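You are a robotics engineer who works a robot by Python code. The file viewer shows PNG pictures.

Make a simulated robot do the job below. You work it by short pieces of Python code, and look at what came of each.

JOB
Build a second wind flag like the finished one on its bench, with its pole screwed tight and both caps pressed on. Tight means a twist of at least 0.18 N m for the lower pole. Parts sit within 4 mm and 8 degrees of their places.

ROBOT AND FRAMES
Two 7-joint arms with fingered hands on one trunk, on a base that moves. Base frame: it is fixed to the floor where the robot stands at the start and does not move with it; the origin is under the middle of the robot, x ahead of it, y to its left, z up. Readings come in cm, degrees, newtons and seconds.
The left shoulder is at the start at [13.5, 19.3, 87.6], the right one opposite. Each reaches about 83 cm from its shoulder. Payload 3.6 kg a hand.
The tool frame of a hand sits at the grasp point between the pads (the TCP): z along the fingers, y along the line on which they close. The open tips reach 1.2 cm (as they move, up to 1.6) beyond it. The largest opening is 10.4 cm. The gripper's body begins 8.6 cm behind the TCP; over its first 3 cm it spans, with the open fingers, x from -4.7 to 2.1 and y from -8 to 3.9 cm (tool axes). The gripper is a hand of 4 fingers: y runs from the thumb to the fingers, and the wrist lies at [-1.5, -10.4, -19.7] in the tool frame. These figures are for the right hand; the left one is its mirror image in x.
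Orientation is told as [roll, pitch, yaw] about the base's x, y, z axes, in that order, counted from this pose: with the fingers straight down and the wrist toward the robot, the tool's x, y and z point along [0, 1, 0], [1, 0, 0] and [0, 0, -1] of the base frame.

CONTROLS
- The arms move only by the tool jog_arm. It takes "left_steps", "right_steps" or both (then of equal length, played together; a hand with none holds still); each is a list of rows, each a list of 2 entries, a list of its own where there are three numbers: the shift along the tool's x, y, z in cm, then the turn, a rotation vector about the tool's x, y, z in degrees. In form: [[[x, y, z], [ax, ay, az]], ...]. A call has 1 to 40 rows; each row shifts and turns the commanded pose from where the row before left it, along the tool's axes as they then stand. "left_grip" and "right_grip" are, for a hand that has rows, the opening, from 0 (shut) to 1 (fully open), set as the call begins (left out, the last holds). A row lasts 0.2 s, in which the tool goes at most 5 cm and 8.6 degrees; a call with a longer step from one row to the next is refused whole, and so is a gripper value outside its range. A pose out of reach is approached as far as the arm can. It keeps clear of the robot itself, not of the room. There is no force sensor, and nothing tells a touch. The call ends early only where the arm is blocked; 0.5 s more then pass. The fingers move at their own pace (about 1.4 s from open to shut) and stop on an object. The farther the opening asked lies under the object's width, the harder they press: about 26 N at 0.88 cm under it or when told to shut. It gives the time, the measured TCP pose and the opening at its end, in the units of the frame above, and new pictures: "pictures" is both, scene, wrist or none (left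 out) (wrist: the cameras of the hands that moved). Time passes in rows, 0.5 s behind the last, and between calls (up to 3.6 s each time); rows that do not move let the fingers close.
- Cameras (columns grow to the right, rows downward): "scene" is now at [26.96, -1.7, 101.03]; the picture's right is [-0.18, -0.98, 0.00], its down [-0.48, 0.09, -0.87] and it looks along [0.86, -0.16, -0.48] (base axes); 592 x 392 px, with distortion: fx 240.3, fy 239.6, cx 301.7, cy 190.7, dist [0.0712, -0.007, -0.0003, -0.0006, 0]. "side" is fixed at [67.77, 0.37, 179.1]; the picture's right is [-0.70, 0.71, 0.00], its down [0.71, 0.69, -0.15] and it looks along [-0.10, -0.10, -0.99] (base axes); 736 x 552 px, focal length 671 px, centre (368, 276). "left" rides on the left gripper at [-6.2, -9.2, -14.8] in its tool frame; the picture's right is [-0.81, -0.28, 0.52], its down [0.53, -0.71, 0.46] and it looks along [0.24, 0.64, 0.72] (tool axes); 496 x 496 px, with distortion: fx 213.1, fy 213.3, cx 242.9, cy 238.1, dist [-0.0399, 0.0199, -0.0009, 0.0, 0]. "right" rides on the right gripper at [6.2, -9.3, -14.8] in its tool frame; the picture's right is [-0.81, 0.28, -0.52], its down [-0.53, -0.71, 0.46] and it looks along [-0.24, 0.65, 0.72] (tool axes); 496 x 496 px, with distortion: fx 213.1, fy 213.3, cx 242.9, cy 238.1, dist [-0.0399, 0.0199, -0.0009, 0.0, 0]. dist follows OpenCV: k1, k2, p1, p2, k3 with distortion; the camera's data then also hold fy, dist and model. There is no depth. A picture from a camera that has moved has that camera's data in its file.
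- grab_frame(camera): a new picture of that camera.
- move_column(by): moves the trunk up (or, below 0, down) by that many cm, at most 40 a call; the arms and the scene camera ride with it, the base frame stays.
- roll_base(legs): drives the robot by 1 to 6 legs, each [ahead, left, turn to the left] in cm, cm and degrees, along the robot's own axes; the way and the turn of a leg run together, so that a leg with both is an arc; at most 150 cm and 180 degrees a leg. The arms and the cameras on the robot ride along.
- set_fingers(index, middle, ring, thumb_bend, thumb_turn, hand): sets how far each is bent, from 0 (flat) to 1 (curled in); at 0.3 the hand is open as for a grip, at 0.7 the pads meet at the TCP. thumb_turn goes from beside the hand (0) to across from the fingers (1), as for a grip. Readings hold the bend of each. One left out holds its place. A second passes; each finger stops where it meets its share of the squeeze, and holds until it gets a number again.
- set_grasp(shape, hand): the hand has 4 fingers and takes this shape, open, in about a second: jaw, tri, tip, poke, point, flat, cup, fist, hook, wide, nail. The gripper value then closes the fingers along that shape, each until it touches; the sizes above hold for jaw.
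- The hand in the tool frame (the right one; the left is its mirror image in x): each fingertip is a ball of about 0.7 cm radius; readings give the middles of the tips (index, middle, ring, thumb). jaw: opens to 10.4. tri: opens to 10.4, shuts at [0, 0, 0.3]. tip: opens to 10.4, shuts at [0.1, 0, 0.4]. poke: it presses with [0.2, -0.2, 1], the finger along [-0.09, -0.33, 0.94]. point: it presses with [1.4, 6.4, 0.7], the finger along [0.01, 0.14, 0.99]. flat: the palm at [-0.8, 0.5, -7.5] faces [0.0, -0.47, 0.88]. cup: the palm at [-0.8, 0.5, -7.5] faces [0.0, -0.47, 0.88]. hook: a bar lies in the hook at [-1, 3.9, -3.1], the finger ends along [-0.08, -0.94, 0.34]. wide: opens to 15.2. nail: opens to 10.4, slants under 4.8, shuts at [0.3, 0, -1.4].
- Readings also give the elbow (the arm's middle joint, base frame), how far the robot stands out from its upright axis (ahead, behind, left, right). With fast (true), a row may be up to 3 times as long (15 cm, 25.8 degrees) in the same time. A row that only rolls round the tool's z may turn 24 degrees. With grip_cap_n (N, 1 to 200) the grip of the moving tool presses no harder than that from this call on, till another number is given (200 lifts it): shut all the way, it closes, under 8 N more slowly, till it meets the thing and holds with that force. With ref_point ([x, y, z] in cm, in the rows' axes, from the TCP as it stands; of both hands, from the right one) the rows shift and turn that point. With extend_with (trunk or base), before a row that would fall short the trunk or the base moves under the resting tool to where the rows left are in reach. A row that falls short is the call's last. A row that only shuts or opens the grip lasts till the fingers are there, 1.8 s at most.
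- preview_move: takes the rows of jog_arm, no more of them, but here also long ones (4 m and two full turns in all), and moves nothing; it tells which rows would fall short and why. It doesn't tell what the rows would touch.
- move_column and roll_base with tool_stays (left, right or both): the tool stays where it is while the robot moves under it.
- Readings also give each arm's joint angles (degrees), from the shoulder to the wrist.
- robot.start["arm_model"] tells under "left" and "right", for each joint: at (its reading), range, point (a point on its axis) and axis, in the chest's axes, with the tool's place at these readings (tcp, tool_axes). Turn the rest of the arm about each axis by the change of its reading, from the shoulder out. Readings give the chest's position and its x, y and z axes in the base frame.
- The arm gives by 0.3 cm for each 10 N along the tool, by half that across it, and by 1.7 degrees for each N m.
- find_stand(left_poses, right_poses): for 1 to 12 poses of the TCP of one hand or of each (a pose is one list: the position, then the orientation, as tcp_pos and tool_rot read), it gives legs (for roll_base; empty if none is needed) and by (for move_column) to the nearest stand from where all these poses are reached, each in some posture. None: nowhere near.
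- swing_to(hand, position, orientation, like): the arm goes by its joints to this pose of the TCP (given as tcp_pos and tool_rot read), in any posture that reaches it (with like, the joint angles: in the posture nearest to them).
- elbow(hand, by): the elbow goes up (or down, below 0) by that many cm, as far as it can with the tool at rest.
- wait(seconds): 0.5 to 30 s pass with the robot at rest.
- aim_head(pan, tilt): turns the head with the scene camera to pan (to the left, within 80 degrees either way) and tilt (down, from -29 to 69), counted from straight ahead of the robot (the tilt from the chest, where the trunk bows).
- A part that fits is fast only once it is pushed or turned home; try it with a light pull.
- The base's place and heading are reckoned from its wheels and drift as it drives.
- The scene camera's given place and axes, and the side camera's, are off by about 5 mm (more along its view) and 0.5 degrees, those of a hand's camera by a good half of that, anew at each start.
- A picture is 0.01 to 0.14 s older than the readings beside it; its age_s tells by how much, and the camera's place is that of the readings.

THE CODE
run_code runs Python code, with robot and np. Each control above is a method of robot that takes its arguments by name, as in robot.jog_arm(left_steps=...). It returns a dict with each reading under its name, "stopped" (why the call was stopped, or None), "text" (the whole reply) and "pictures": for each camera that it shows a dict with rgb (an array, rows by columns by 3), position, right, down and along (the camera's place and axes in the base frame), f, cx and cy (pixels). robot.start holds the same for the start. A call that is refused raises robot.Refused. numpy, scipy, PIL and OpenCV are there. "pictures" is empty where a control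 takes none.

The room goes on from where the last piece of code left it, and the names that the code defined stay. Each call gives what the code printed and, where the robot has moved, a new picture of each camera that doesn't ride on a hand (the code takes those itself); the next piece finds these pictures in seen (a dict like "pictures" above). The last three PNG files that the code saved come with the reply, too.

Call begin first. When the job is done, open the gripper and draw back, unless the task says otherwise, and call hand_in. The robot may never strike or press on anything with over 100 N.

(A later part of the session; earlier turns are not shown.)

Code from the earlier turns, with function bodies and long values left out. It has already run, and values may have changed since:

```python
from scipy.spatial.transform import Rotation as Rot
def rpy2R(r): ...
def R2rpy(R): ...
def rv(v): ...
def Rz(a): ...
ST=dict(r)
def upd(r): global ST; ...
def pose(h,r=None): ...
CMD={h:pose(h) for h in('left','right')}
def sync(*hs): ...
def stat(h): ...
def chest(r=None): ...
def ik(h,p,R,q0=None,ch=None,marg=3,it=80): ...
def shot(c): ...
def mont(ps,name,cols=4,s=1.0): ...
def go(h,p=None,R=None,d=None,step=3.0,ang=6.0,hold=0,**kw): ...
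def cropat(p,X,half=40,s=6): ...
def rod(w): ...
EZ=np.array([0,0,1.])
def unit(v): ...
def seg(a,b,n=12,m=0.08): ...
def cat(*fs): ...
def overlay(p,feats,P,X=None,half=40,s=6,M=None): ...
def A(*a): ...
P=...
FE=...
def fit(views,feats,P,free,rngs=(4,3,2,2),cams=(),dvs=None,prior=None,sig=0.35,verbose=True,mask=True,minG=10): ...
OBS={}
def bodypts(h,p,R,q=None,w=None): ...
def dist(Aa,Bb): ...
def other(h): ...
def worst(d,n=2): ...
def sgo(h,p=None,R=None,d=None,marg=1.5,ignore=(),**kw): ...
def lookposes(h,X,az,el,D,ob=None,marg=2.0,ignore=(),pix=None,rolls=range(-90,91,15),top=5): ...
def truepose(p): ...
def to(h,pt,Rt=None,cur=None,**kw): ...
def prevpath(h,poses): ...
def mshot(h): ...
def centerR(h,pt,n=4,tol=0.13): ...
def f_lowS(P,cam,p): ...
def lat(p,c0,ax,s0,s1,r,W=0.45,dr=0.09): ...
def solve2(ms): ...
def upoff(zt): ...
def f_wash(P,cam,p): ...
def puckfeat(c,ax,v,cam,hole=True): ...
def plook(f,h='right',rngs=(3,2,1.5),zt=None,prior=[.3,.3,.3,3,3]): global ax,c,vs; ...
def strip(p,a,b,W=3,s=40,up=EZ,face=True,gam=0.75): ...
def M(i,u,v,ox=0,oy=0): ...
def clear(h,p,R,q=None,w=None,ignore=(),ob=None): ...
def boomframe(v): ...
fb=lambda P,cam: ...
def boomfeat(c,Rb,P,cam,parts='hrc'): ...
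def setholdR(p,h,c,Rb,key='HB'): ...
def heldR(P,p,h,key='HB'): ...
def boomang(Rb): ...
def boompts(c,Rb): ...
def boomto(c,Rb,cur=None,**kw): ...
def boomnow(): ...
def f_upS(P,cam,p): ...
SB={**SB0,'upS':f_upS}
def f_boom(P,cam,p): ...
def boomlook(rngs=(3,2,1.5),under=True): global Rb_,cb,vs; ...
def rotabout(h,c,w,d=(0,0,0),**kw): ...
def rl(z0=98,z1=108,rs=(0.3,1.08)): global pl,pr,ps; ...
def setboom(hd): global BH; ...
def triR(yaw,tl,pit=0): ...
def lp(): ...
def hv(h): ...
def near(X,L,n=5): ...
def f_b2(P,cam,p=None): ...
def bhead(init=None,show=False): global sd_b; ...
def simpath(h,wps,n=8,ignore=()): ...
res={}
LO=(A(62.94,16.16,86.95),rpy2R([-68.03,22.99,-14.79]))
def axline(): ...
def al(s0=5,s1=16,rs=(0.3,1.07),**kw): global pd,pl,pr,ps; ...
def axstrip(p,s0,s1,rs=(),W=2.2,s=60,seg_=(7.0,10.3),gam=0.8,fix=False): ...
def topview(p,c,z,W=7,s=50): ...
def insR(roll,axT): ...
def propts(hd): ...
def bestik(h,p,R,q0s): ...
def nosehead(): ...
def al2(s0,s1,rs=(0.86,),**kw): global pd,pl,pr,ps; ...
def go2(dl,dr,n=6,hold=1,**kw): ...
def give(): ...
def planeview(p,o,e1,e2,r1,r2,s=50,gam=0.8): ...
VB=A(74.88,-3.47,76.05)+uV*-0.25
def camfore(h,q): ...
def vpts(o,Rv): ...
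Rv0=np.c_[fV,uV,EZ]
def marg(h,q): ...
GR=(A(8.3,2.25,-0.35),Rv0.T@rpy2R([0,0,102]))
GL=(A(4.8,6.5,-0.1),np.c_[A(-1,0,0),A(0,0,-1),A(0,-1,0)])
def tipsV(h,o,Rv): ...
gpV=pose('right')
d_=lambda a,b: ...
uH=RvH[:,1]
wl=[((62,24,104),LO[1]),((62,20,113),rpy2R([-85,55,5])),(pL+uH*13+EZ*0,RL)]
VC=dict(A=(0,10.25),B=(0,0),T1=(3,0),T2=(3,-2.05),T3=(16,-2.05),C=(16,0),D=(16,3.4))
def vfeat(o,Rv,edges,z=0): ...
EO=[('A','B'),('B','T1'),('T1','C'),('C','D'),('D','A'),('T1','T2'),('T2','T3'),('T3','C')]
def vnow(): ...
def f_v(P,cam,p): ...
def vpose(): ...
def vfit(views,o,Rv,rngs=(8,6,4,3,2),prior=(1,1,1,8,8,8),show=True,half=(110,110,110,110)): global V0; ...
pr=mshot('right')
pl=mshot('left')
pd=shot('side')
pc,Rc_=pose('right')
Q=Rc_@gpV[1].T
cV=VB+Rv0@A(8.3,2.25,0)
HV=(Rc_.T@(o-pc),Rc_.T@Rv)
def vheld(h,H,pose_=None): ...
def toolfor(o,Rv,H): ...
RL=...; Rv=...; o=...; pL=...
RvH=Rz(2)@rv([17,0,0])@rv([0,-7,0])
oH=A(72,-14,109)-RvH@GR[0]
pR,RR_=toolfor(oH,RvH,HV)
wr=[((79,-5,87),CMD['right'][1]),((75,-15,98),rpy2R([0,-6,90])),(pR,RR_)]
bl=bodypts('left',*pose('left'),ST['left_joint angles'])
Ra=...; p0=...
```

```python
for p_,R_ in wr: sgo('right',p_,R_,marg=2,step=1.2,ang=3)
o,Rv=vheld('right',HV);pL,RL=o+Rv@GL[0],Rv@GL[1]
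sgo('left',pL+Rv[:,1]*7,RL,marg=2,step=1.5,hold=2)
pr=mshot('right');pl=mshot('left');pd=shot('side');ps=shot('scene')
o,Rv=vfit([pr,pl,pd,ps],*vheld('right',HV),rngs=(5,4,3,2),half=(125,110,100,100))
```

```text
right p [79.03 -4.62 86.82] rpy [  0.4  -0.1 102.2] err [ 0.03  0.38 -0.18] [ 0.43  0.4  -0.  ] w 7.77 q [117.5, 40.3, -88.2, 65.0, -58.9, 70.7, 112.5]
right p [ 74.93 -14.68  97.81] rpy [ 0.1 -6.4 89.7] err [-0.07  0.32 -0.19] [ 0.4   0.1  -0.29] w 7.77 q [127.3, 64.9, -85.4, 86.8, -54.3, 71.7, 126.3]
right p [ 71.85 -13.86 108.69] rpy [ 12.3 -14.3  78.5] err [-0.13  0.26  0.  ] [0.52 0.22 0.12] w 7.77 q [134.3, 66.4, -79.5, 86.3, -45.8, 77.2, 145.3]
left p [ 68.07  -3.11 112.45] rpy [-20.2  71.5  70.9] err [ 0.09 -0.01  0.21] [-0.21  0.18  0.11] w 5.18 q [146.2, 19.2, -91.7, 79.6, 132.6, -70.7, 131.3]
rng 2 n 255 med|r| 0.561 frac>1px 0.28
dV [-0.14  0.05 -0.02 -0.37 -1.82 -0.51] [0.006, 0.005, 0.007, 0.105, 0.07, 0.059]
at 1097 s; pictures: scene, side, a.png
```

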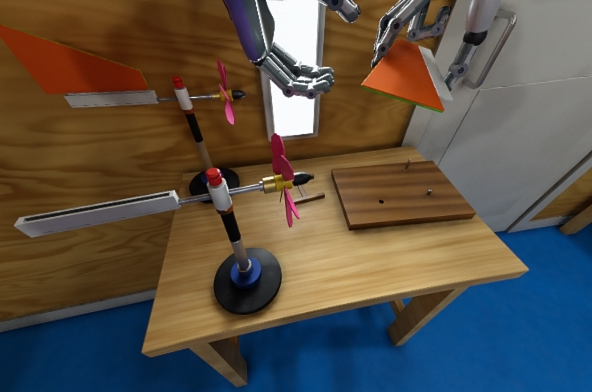

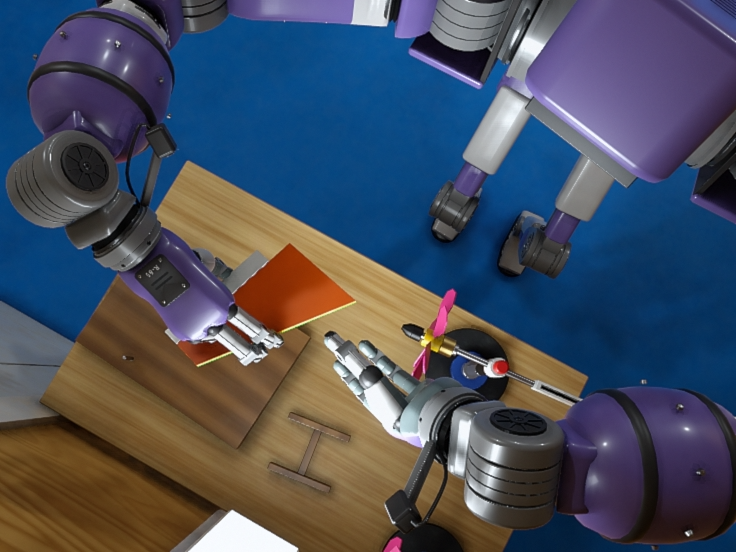

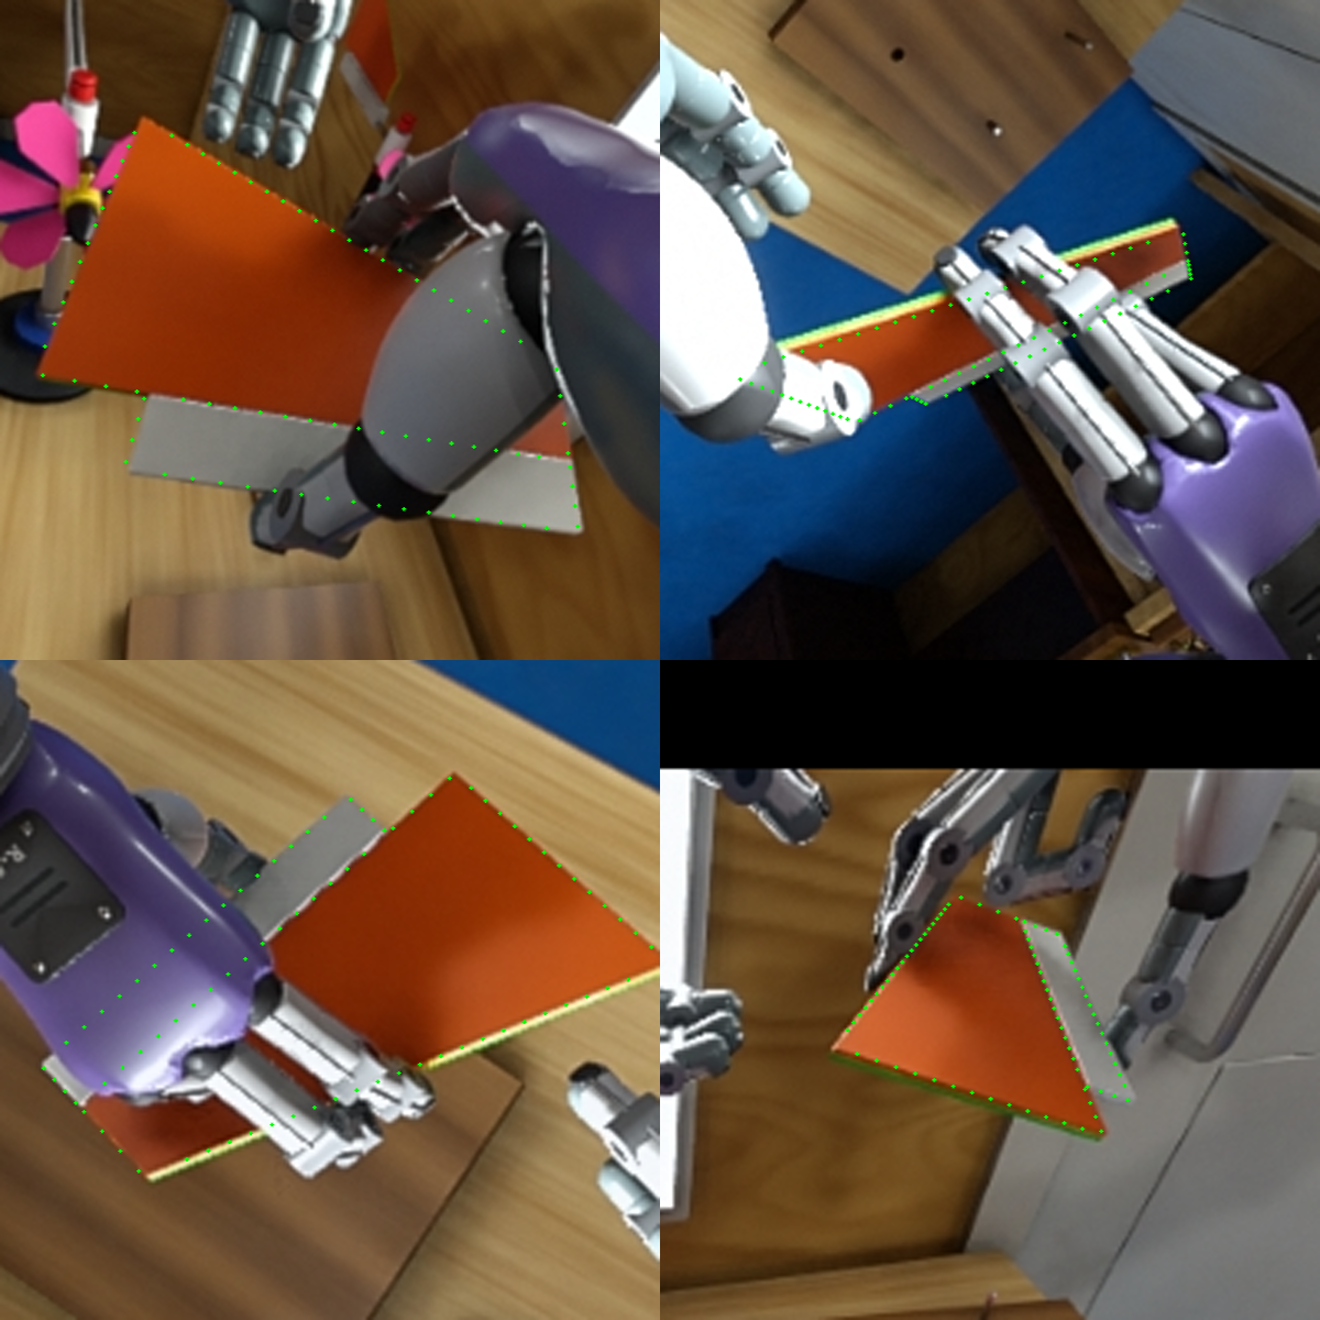

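```python
GL=(A(5.0,6.0,-0.2),GL[1]);pL,RL=o+Rv@GL[0],Rv@GL[1]
to('left',pL+Rv[:,1]*4.5,RL,step=1,hold=1,grip=0.36);centerR('left',pL+Rv[:,1]*4.2)
to('left',pL,step=0.6,hold=1);centerR('left',pL);print(tipsV('left',o,Rv))
s1=shot('scene')
go('left',hold=14,grip=0,cap=3);print(tipsV('left',o,Rv))
go('left',hold=3,grip=0,cap=14);print(tipsV('left',o,Rv),ST['right_gripper_width'])
s2=shot('scene');pr=shot('right');X=o+Rv@A(6,4,0)
mont([cropat(s1,X,70,4),cropat(s2,X,70,4),cropat(pr,X,112,2.5)],'a.png',3,1)
```

```text
left p [ 68.22  -5.93 111.05] rpy [-26.5  71.1  64.1] err [ 0.15 -0.1   0.17] [-0.42  0.36 -0.07] w 3.84 q [144.9, 16.8, -91.9, 81.6, 129.8, -65.9, 132.9]
err [-0.07  0.11 -0.  ]
left p [ 68.47 -10.15 109.88] rpy [-26.7  71.2  64.3] err [0.22 0.13 0.28] [-0.54  0.34  0.32] w 3.84 q [144.7, 11.1, -93.2, 80.2, 128.9, -62.1, 135.8]
err [-0.04  0.01  0.02]
[[ 5.59  5.64 -2.8 ]
 [ 3.84  5.63 -2.75]
 [ 2.22  6.02 -2.8 ]
 [ 4.96  5.79  2.56]]
left p [ 68.31 -10.08 109.81] rpy [-26.5  71.1  64.3] err [0.18 0.2  0.29] [-0.42  0.36  0.13] w 0.0 q [144.6, 11.3, -93.3, 80.6, 128.8, -62.0, 135.9]
[[ 5.63  5.66 -0.68]
 [ 3.92  5.66 -0.59]
 [ 2.17  6.07 -0.33]
 [ 4.98  5.77  1.04]]
left p [ 68.31 -10.09 109.83] rpy [-26.7  71.1  64.1] err [0.18 0.19 0.31] [-0.45  0.3   0.12] w 0.0 q [144.7, 11.3, -93.3, 80.6, 128.7, -61.9, 135.9]
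[[ 5.45  5.72 -0.67]
 [ 3.81  5.68 -0.45]
 [ 2.28  5.95 -0.38]
 [ 5.16  5.77  0.87]] 7.81
at 1109 s; pictures: scene, side, a.png
```

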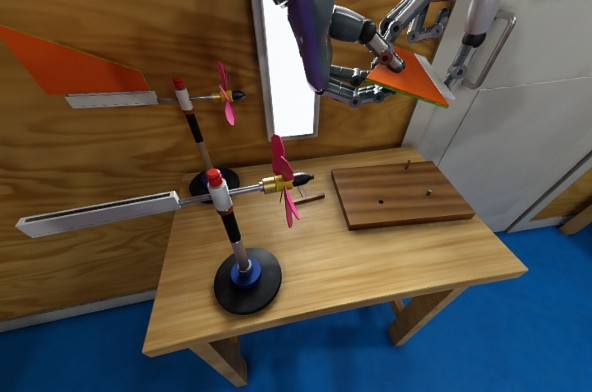

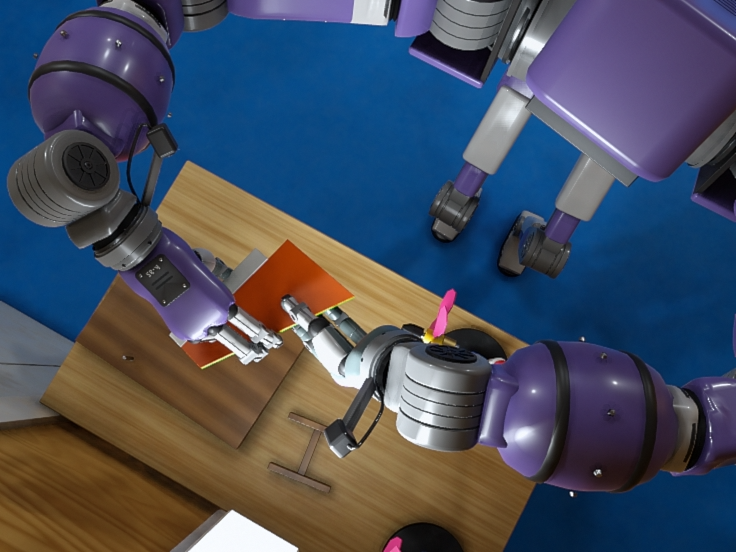

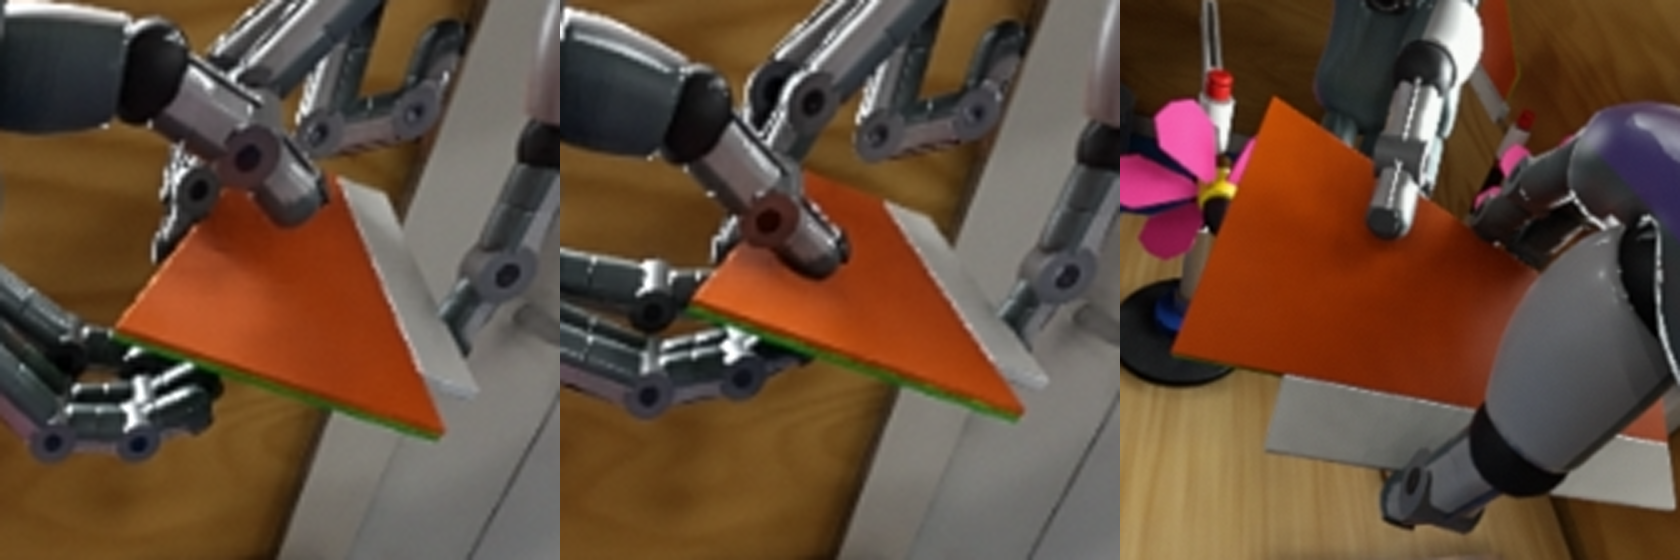

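```python
go('left',hold=3,grip=0,cap=200);print(ST['left_fingertips'],ST['left_bend'])
la=shot('left');ra=shot('right');eL=pose('left')[0]-CMD['left'][0];eR=pose('right')[0]-CMD['right'][0]
go('left',d=Rv[:,1]*0.4,step=0.1,hold=2);stat('right');print(ST['left_fingertips'])
print('give along u',(pose('left')[0]-CMD['left'][0]-eL)@Rv[:,1],(pose('right')[0]-CMD['right'][0]-eR)@Rv[:,1])
lb=shot('left');rb=shot('right')
go('left',d=-Rv[:,1]*0.4,step=0.1,hold=1)
mont([lb['rgb'],d_(la,lb),d_(ra,rb)],'a.png',3,1.1)
```

```text
left p [ 68.28 -10.11 109.82] rpy [-26.7  71.   64.1] err [0.15 0.17 0.3 ] [-0.36  0.25  0.12] w 0.0 q [144.7, 11.3, -93.3, 80.7, 128.7, -61.9, 135.9]
[[-0.64, 0.44, 0.37], [0.8, 0.3, 0.38], [2.65, 0.08, 0.05], [-0.11, -0.92, 0.27]] [0.7, 0.71, 0.71, 0.69, 1.0]
left p [ 68.07  -9.91 109.8 ] rpy [-27.   70.8  63.7] err [-0.05 -0.02  0.17] [-0.22  0.08  0.  ] w 0.0 q [144.7, 11.7, -93.1, 80.9, 128.7, -62.1, 135.6]
right p [ 71.75 -13.73 108.71] rpy [ 12.3 -14.1  78. ] err [-0.23  0.39  0.02] [ 0.33  0.26 -0.38] w 7.79 q [134.4, 66.6, -79.6, 86.6, -46.1, 76.9, 145.8]
[[-0.82, 0.38, 0.4], [0.8, 0.3, 0.38], [2.69, 0.13, -0.01], [-0.24, -0.83, 0.32]]
give along u -0.20737102855304465 0.14856506344033082
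left p [ 68.29 -10.25 109.97] rpy [-26.8  70.8  63.8] err [0.16 0.03 0.45] [-0.19  0.14 -0.09] w 0.0 q [144.7, 11.1, -93.1, 80.4, 128.5, -62.1, 136.0]
at 1112 s; pictures: scene, side, a.png
```

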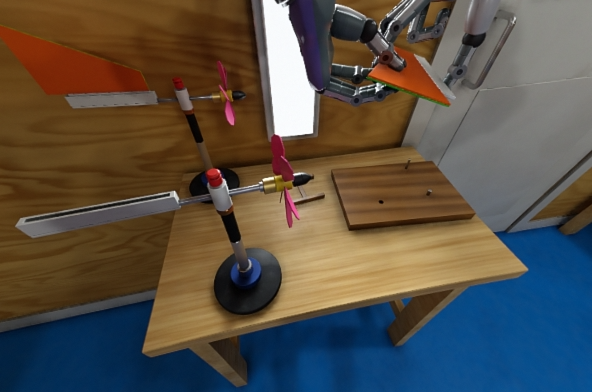

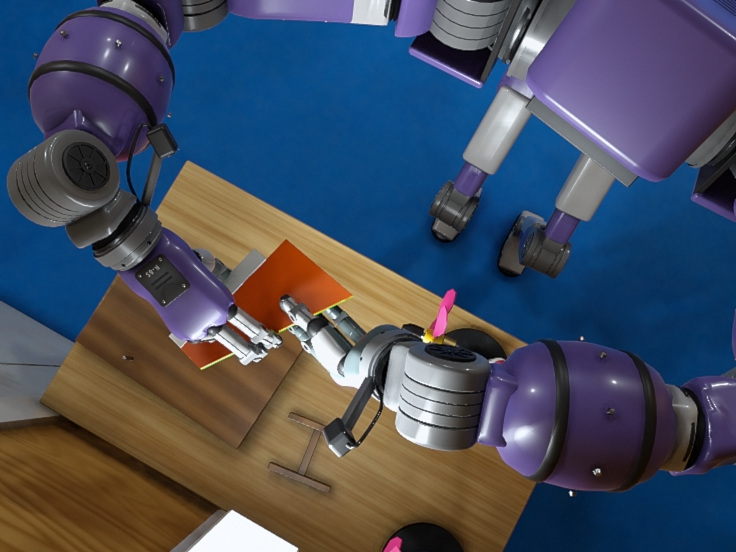

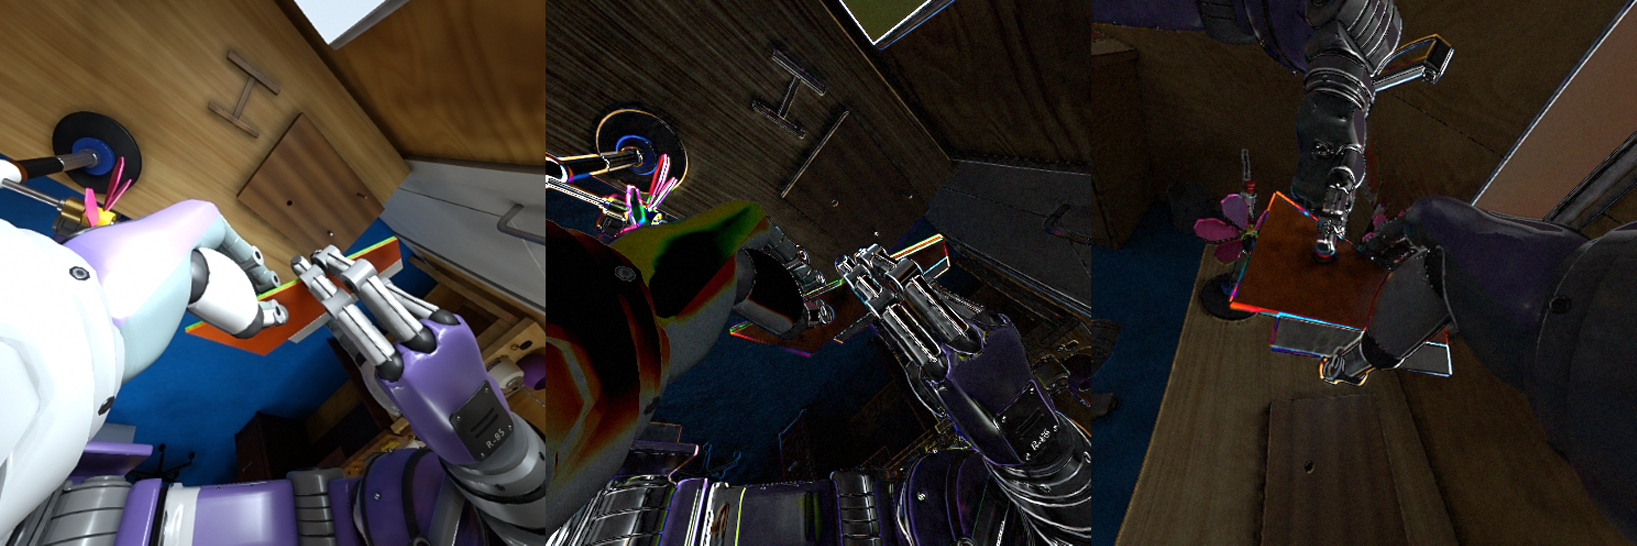

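```python
la=shot('left')
go('right',hold=4,grip=1.0,quiet=True)
go('right',d=-CMD['right'][1][:,2]*4,step=0.8,quiet=True)
sgo('right',d=(1,-10,0),marg=2,hold=2)
pr=mshot('right');pl=mshot('left');pd=shot('side');ps=shot('scene');print(ST['left_fingertips'])
o,Rv=vfit([pr,pl,pd,ps],o+Rv[:,2]*0.4,Rv@rv([0,3,0]),rngs=(9,7,5,4,3,2),half=(125,110,100,100))
pc,Rc_=pose('left');HL=(Rc_.T@(o-pc),Rc_.T@Rv);print(HL)
```

```text
right p [ 73.49 -24.98 112.14] rpy [ 12.3 -14.2  78. ] err [-0.12  0.22 -0.35] [ 0.43  0.24 -0.38] w 9.92 q [140.2, 68.2, -79.1, 66.7, -44.2, 96.2, 135.2]
[[-0.54, 0.46, 0.35], [1.34, 0.23, 0.45], [2.69, 0.02, 0.09], [0.12, -0.77, 0.28]]
rng 2 n 290 med|r| 0.606 frac>1px 0.25
dV [-0.07 -0.16  0.15 -5.84  7.52  1.62] [0.007, 0.005, 0.006, 0.085, 0.057, 0.059]
(array([ 4.91, -1.94,  5.9 ]), array([[-0.98,  0.01, -0.19],
       [ 0.19,  0.09, -0.98],
       [ 0.01, -1.  , -0.1 ]]))
at 1121 s; pictures: scene, side, a.png
```

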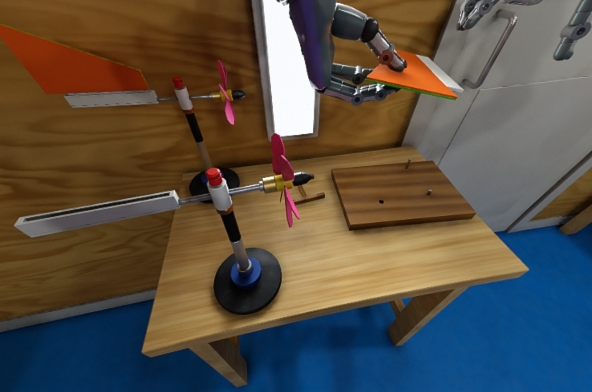

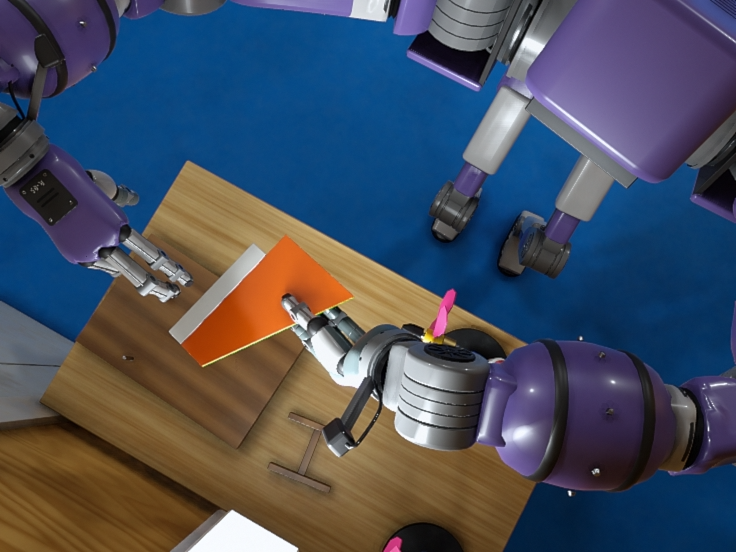

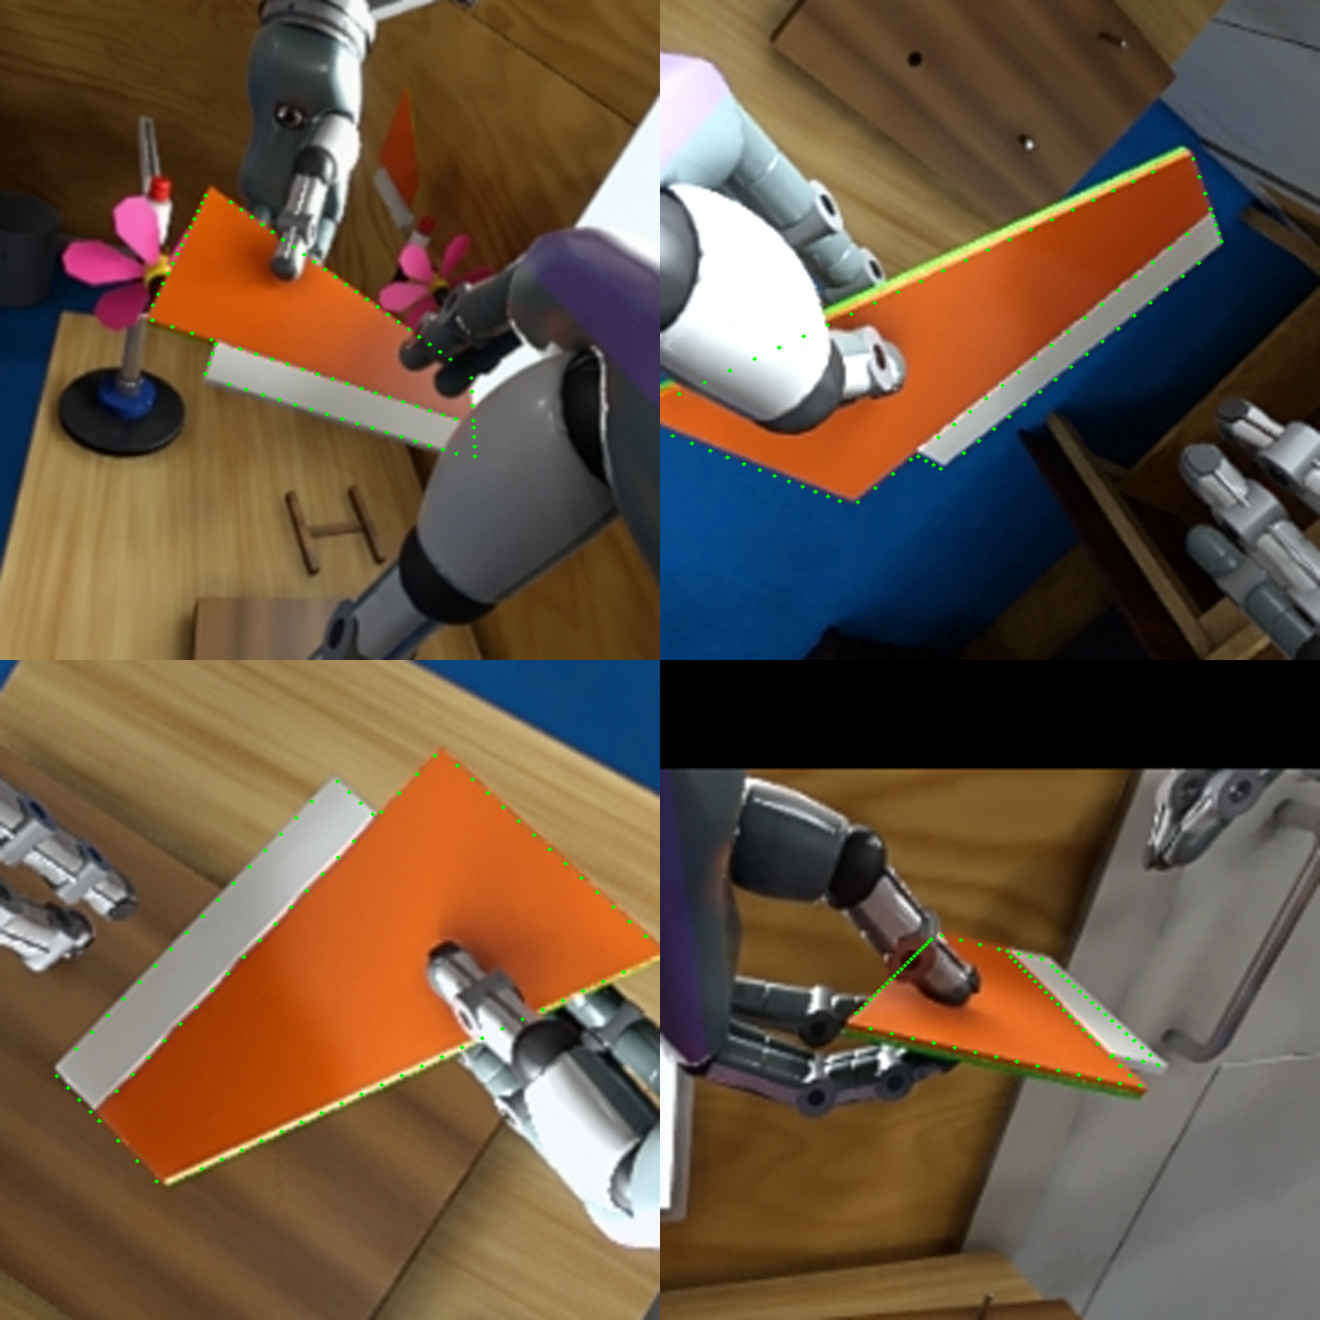

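```python
c,d=axline();sd=np.cross(EZ,d)
def vtarget(lift=0,ds=0,dy=0):
    c,Rb=boomframe(P['bh']);d,sd,up=Rb.T;Rv=np.c_[d,up,-sd];return c+d*(-21.3+ds)+up*(1.8+lift)+sd*(dy-0.2),Rv
def simheld(h,H,wps,n=8):
    p0,Ra=CMD[h];ob2=bodypts(other(h),*pose(other(h)),ST[other(h)+'_joint angles'])
    for p1,Rb in wps:
        w=Rot.from_matrix(Ra.T@Rb).as_rotvec(degrees=True);m={}
        for t in np.linspace(0,1,n):
            Vp=vpts(*vheld(h,H,(p0+t*(A(*p1)-p0),Ra@rv(w*t))))
            for k,ob in list(OBS.items())+[('other',ob2)]: m[k]=min(m.get(k,99),dist(Vp,ob))
        print('  held',worst(m,3));p0,Ra=A(*p1),Rb
pT,RT=toolfor(*vtarget(),HL);print(pT,R2rpy(RT))
Ra=CMD['left'][1];w=Rot.from_matrix(Ra.T@RT).as_rotvec(degrees=True);print(np.linalg.norm(w))
wl=[((70,-3,116),Ra@rv(w*0.15)),((68,12,117),Ra@rv(w*0.55)),((62,25,115),RT)]
simpath('left',wl);simheld('left',HL,wl);r=prevpath('left',wl)
for back in(10,14,18):
    ch=(chest()[0]-hv(16.9)*back,chest()[1]);print(back,[ik('left',pT+EZ*z,RT,[145,54,-85,115,78,-89,64],ch=ch)[0].round() for z in(0,7)])
```

```text
[ 50.76  25.36 106.94] [ 1.4  -5.29  9.52]
103.29376317027318
[ 70.  -3. 116.] rot 15 e 0.00 [151.  10. -91.  64. 129. -82. 116.] [('nprop', 6.2), ('other', 9.7), ('boom', 9.7)]
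[ 68.  12. 117.] rot 41 e 0.00 [158.  23. -94.  72. 112. -90.  80.] [('nprop', 9.9), ('fin', 14.3), ('lamp', 14.4)]
[ 62.  25. 115.] rot 46 e 0.00 [163.  49. -96. 107.  89. -80.  52.] [('fin', 14.9), ('nprop', 15.3), ('boom', 16.3)]
  held [('other', 3.7), ('nprop', 10.4), ('boom', 13.4)]
  held [('nprop', 6.7), ('other', 7.2), ('stud', 11.0)]
  held [('nprop', 7.6), ('stud', 10.0), ('boom', 10.6)]
10 every row is in reach
10 [array([143.,  60., -84., 119.,  77., -81.,  52.]), array([150.,  56., -80., 110.,  84., -88.,  47.])]
14 [array([142.,  56., -85., 110.,  75., -79.,  48.]), array([148.,  52., -81., 101.,  82., -85.,  43.])]
18 [array([141.,  51., -85., 100.,  75., -76.,  44.]), array([147.,  47., -82.,  92.,  80., -82.,  38.])]
at 1121 s; pictures: scene, side
```

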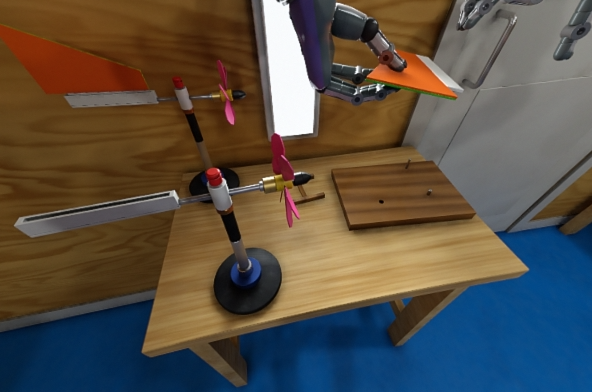

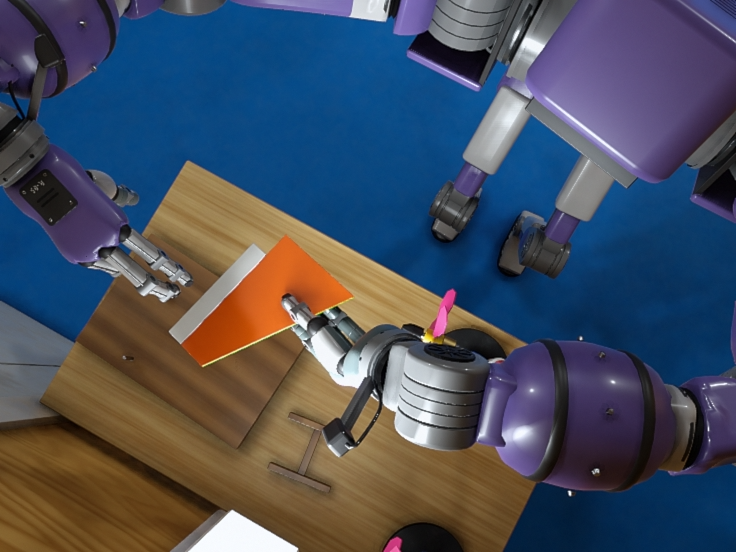

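```python
sgo('right',d=(0,-4,0),marg=2,quiet=True)
for p_,R_ in wl: sgo('left',p_,R_,marg=2.5,step=1.5,ang=4)
print(ST['left_fingertips'],ST['stands out'])
print('after',worst(clear('left',pose('left')[0]-hv(16.9)*11,RT,None)),dist(vpts(*vheld('left',HL,(pose('left')[0]-hv(16.9)*11,RT))),OBS['boom']))
s0=shot('scene');fit([s0],SB,P,[],rngs=(3,2,1.5),dvs=(0.15,0.15),verbose=False);print(s0['dv'])
pl0,pr0=pose('left'),pose('right');eL=pl0[0]-CMD['left'][0]
r=upd(robot.roll_base(legs=[[-11,0,0]]));print(r['stopped'],ST['robot x, y, heading'],ST['chest position'])
sync();stat('left');stat('right')
```

```text
left p [ 70.24  -3.01 116.15] rpy [-28.2  58.6  53.5] err [ 0.24 -0.01  0.15] [-0.34  0.33  0.14] w 0.0 q [150.0, 10.1, -90.3, 63.6, 128.4, -82.0, 115.7]
left p [ 67.96  12.1  117.22] rpy [-19.1  26.   34.3] err [-0.04  0.1   0.22] [ 0.01  0.25 -0.07] w 0.0 q [156.8, 22.6, -92.5, 71.4, 111.2, -91.2, 79.5]
left p [ 62.04  25.18 115.24] rpy [ 1.5 -5.   9.8] err [0.04 0.18 0.24] [0.05 0.3  0.29] w 0.0 q [150.9, 49.4, -80.7, 107.3, 83.4, -88.7, 51.0]
[[-0.59, 0.52, 0.46], [1.21, 0.23, 0.37], [2.65, 0.12, 0.07], [0.02, -0.88, 0.31]] [57.0, 27.7, 47.9, 62.4]
after [('boom', 13.6), ('stud', 16.5)] 6.19807835166317
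[-0.02 -0.03 -0.06  0.05  0.03 -0.01]
None [5.72, -8.9, 16.7] [11.6, -6.59, 111.64]
left p [ 51.43  21.96 115.35] rpy [ 1.5 -5.1  9.8] err [0. 0. 0.] [0. 0. 0.] w 0.0 q [150.9, 49.4, -80.7, 107.3, 83.4, -88.7, 51.0]
right p [ 62.66 -32.22 112.1 ] rpy [ 12.3 -14.2  78. ] err [0. 0. 0.] [0. 0. 0.] w 9.92 q [140.0, 69.5, -78.6, 61.2, -45.0, 101.5, 130.8]
at 1131 s; pictures: scene, side
```

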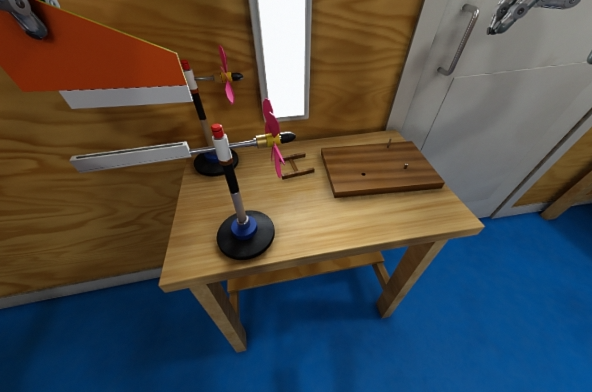

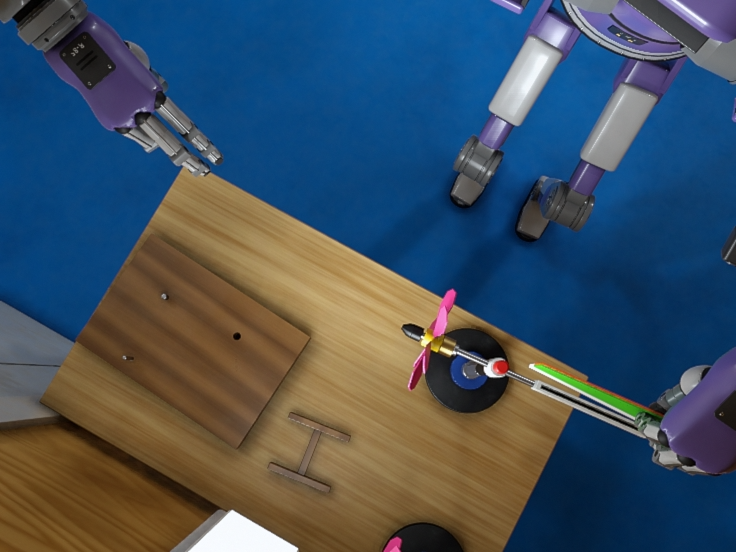

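```python
s1=shot('scene');fit([s1],{**SB,'board':FE['board'],'bench':FE['bench']},P,[],rngs=(5,4,3,2,1.5),dvs=(0.4,0.3));print(s1['dv'])
upd(robot.aim_head(pan=12,tilt=35))
c,d=axline();sd=np.cross(EZ,d);Xs=c-d*6+EZ*1.7
pT,RT=toolfor(*vtarget(),HL);qT=ik('left',pT,RT)[0]
obL=np.vstack([bodypts('left',pT+EZ*z,RT,qT,0.5) for z in(0,4,8)]+[vpts(*vtarget(z)) for z in(0,4,8)])
for el,D in((30,18),(38,16),(38,20),(48,16),(48,20)):
    print(el,D);res[el,D]=lookposes('right',Xs,P['bh'][3],el,D,ob=obL,marg=3.0,top=3,rolls=range(-120,121,15),pix=[(0.55,-0.1),(0.3,-0.55),(0.65,-0.5),(0,-0.6),(0.75,0.25),(0.5,0.5)])
```

```text
rng 1.5 n 228 med|r| 0.134 frac>1px 0.02
[ 0.    0.07  0.01 -0.03 -0.02 -0.03]
30 18
38 16
[66.14 15.19 98.16] [-27.53  16.09 119.38] [('nprop', 3.6), ('other', 3.9)] [132.  11. -91.  64. -79.  63. 117.] (0, -0.6)
[66.22 15.72 98.71] [-21.13   1.9  107.71] [('nprop', 3.5), ('other', 5.8)] [130.  14. -90.  64. -73.  57. 128.] (0.3, -0.55)
[ 63.38  18.71 100.67] [ -3.99 -21.6   98.53] [('nprop', 3.3), ('boom', 5.7)] [124.  17. -84.  63. -54.  49. 130.] (0.55, -0.1)
38 20
[ 67.33  14.8  103.6 ] [-32.94   2.25 116.55] [('other', 5.4), ('nprop', 5.7)] [132.  19. -86.  69. -73.  55. 116.] (0.3, -0.55)
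[ 63.55  18.1  107.38] [  0.77 -39.32  96.3 ] [('nprop', 5.7), ('other', 6.2)] [121.  22. -76.  64. -39.  46. 122.] (0.75, 0.25)
[ 67.76  16.34 106.91] [-36.25 -12.59 113.38] [('nprop', 5.8), ('other', 6.5)] [130.  23. -83.  72. -69.  44. 119.] (0.65, -0.5)
48 16
[ 63.38  18.71 100.77] [ -6.08 -11.81  99.14] [('nprop', 5.4), ('other', 5.9)] [129.  13. -87.  59. -60.  55. 136.] (0.55, -0.1)
[ 67.44  17.57 102.3 ] [-25.72  -2.1  101.72] [('nprop', 5.9), ('other', 6.2)] [133.  14. -90.  65. -77.  51. 137.] (0.65, -0.5)
[66.31 15.46 99.5 ] [-21.62  11.88 107.65] [('nprop', 4.4), ('other', 5.3)] [134.   9. -91.  59. -77.  65. 129.] (0.3, -0.55)
48 20
[ 68.38  15.06 105.27] [-25.72  -2.1  101.72] [('nprop', 6.3), ('other', 7.5)] [135.  17. -88.  64. -75.  55. 134.] (0.65, -0.5)
[ 67.36  17.41 107.57] [-35.74  -2.61 113.31] [('other', 5.8), ('nprop', 8.2)] [135.  17. -85.  67. -74.  51. 121.] (0.65, -0.5)
[ 63.14  19.2  107.49] [ -2.02 -29.59  97.88] [('other', 5.2), ('nprop', 7.2)] [127.  18. -80.  61. -47.  50. 130.] (0.75, 0.25)
at 1132 s; pictures: scene, side
```

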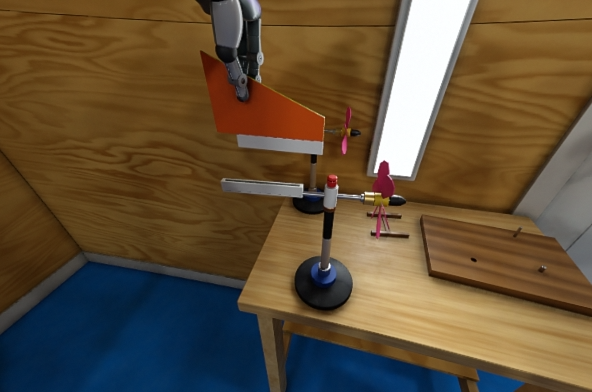

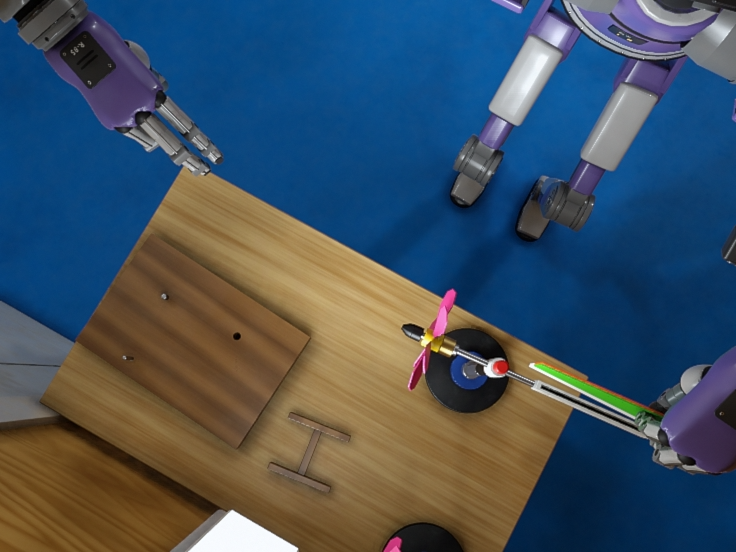

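```python
o_=lookposes('right',Xs,P['bh'][3],43,17,ob=obL,marg=3.0,top=2,rolls=range(-120,121,15),pix=[(0.55,-0.1),(0.5,-0.3)])
RO=(o_[0][1],rpy2R(o_[0][2]))
OBS['vane']=vpts(*vheld('left',HL))
go('right',hold=6,grip=0.0,cap=10,quiet=True)
wr=[((67,-5,114),rpy2R([0,-18,92])),(RO[0]+A(2,-2,7),RO[1]),RO]
simpath('right',wr)
for p_,R_ in wr: sgo('right',p_,R_,marg=2.5,hold=1)
OBS.pop('vane')
pr=mshot('right');pl=mshot('left');mont([pl,pr],'a.png',2,1.5)
```

```text
[ 64.86  17.9  101.92] [-19.33  -8.63 109.01] [('nprop', 5.1), ('other', 5.3)] [130.  15. -86.  63. -65.  54. 125.] (0.5, -0.3)
[ 63.64  18.02 101.4 ] [ -5.06 -16.71  98.89] [('nprop', 4.8), ('boom', 6.0)] [127.  16. -85.  61. -57.  53. 133.] (0.55, -0.1)
[ 67.  -5. 114.] rot 16 e 0.00 [137.  42. -78.  65. -48.  77. 133.] [('nprop', 11.6), ('boom', 15.6), ('vane', 17.5)]
[ 66.86  15.9  108.92] rot 24 e 0.00 [136.  13. -83.  52. -60.  64. 120.] [('nprop', 7.3), ('other', 7.4), ('vane', 7.9)]
[ 64.86  17.9  101.92] rot 0 e 0.02 [130.  15. -86.  63. -64.  54. 125.] [('vane', 5.0), ('nprop', 5.1), ('other', 6.9)]
right p [ 67.03  -4.95 113.98] rpy [  0.2 -18.2  91.9] err [ 0.03  0.05 -0.02] [ 0.19  0.2  -0.04] w 0.01 q [135.9, 42.1, -76.6, 64.8, -49.0, 77.0, 133.3]
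right p [ 67.07  15.98 109.25] rpy [-19.2  -8.6 108.8] err [0.21 0.08 0.33] [-0.07  0.11 -0.19] w 0.01 q [134.8, 11.8, -80.6, 50.2, -61.8, 65.1, 120.5]
right p [ 65.04  18.06 101.94] rpy [-19.4  -8.7 108.7] err [0.18 0.16 0.02] [ 0.09 -0.04 -0.32] w 0.01 q [128.5, 14.2, -84.2, 61.7, -66.4, 54.9, 125.5]
at 1144 s; pictures: scene, side, a.png
```

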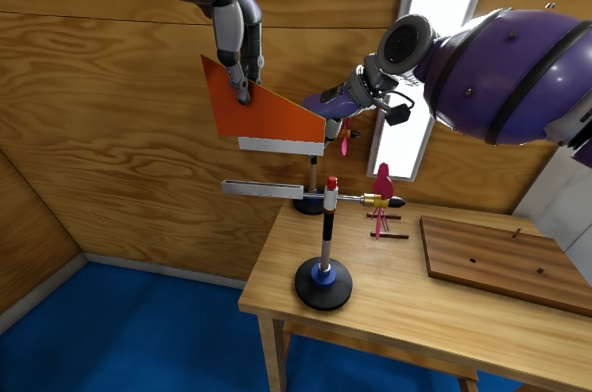

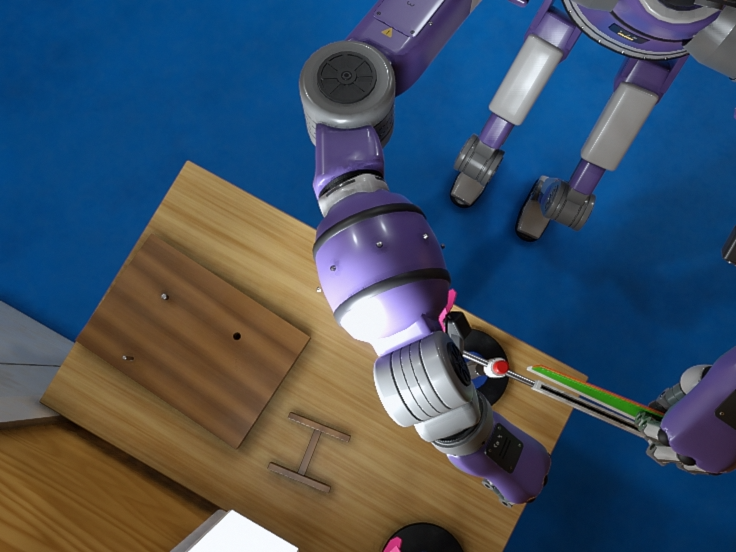

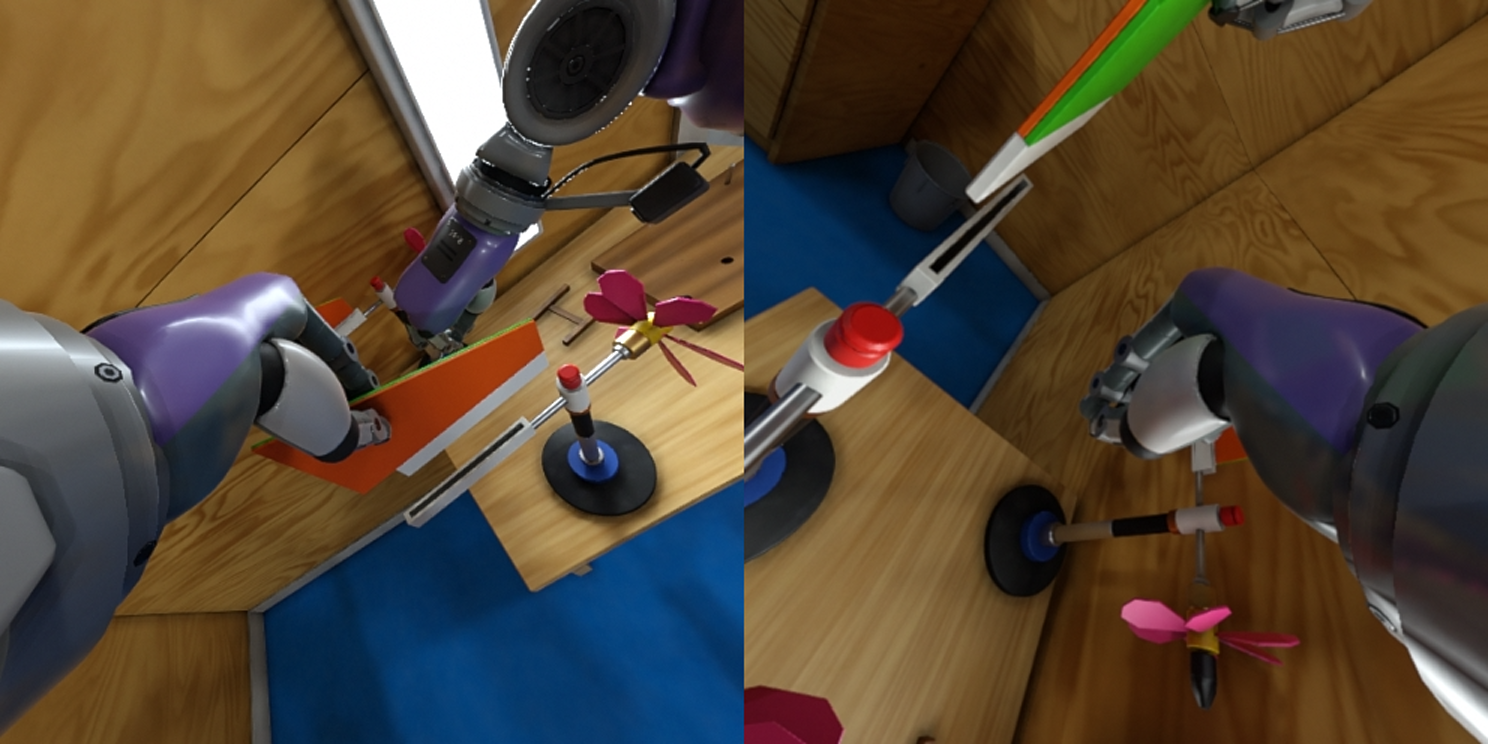

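```python
pT,RT=toolfor(*vtarget(1.8+2.0),HL)
to('left',pT,RT,step=0.8,ang=2,hold=2)
P['vth']=A(0.42);OUT=['A','B','T1','T2','T3','C','D']
def f_v2(P,cam,p):
    o,Rv=vpose();L=(cam-o)@Rv;th=P['vth'][0];F=[];key=p.setdefault('vvis',None)
    if key is None:
        key=[]
        for i,a in enumerate(OUT):
            b=OUT[(i+1)%7];A_,B_=A(*VC[a]),A(*VC[b]);t=unit(B_-A_);n=A(t[1],-t[0]);side=(L[:2]-A_)@n>0.05*np.linalg.norm(L)
            for z,face in((0,L[2]>0.3),(1,L[2]<-th-0.3)):
                if side or face: key.append((a,b,z))
        if L[2]>2: key.append(('T1','C',0))
        p['vvis']=key=[k for k in key if k[:2] not in p.get('skip',())]
    pt=lambda k,z:o+Rv@A(*VC[k],-th*z)
    return cat(*[seg(pt(a,z),pt(b,z),max(5,int(np.linalg.norm(A(*VC[a])-A(*VC[b]))*1.3))) for a,b,z in key])
def f_ch(P,cam,p):
    c,Rb=boomframe(P['bh']);return boomfeat(c,Rb,P,cam,p.get('parts','tsc'))
def vrel():
    o,Rv=vpose();c,Rb=boomframe(P['bh']);th=P['vth'][0];zt=P['bd'][7]
    f_=lambda k:(o+Rv@A(*VC[k],-th/2)-c)@Rb-A(0,0,zt)
    Q=Rb.T@Rv;return 'front %s rear %s roll %.2f'%(f_('T3').round(2),f_('T2').round(2),np.degrees(np.arcsin(Q[1,1])))
def vlook(rngs=(5,4,3,2,1.5),extra=[],parts=None,skip=()):
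    global V0,pl,pr,ps,pd,HL
    pl=mshot('left');pr=mshot('right');ps=shot('scene');pd=shot('side')
    for p in(pl,pr,ps): fit([p],SB,P,[],rngs=(4,3,2,1.5),dvs=(0.15,0.15),verbose=False)
    V0=vheld('left',HL,truepose(pl));P['V']=np.zeros(6)
    for p in(pl,pr,ps,pd): p['skip']=skip;p['parts']=(parts or {}).get(p['cam'],'tsc' if p is not pr else 'ts')
    pd['parts']='';pr['skip']=list(skip)+[('A','B'),('B','T1'),('T1','T2')]
    fit([pl,pr,ps],{'v':f_v2,'ch':f_ch},P,['V',('bh',[3,4,5])]+extra,rngs=rngs,prior={'V':[.3,.3,.3,3,3,3],'bh':[.1,.1,.1,1,1,1],'bd':0.2,'vth':0.1},dvs=(0.1,0.1))
    o,Rv=vpose();pc,Rc_=truepose(pl);HL=(Rc_.T@(o-pc),Rc_.T@Rv)
    print('V',P['V'],'bh',P['bh'],'th',P['vth']);print(vrel())
def vshow():
    c,d=axline();X=c-d*11+EZ*3;F={'v':f_v2,'ch':f_ch}
    mont([overlay(pl,F,P,X,75,4.4),overlay(pr,F,P,c-d*8+EZ*3,55,6),overlay(ps,F,P,X,66,5)],'a.png',3,0.9)
vlook(extra=['vth',('bd',[4,5,6,7,8,9])]);print(P['bd']);vshow()
```

```text
left p [ 50.68  25.27 110.58] rpy [ 1.5 -5.   9.8] err [-0.06 -0.04 -0.2 ] [0.03 0.4  0.29] w 0.0 q [144.8, 57.1, -81.8, 113.1, 79.3, -83.7, 49.4]
rng 1.5 n 440 med|r| 0.246 frac>1px 0.15
V [ 0.13 -0.29  0.2   0.6  -0.56  0.07] bh [ 56.16  10.24  98.95 -68.99   0.26  -5.44] th [0.33]
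front [-5.01 -0.31  1.85] rear [-18.    -0.3    2.19] roll -5.93
[  1.1    2.02   0.3    0.36 -19.01  -4.78   0.56   1.6   -0.61   0.17  10.9    5.5    2.02]
at 1147 s; pictures: scene, side, a.png
```

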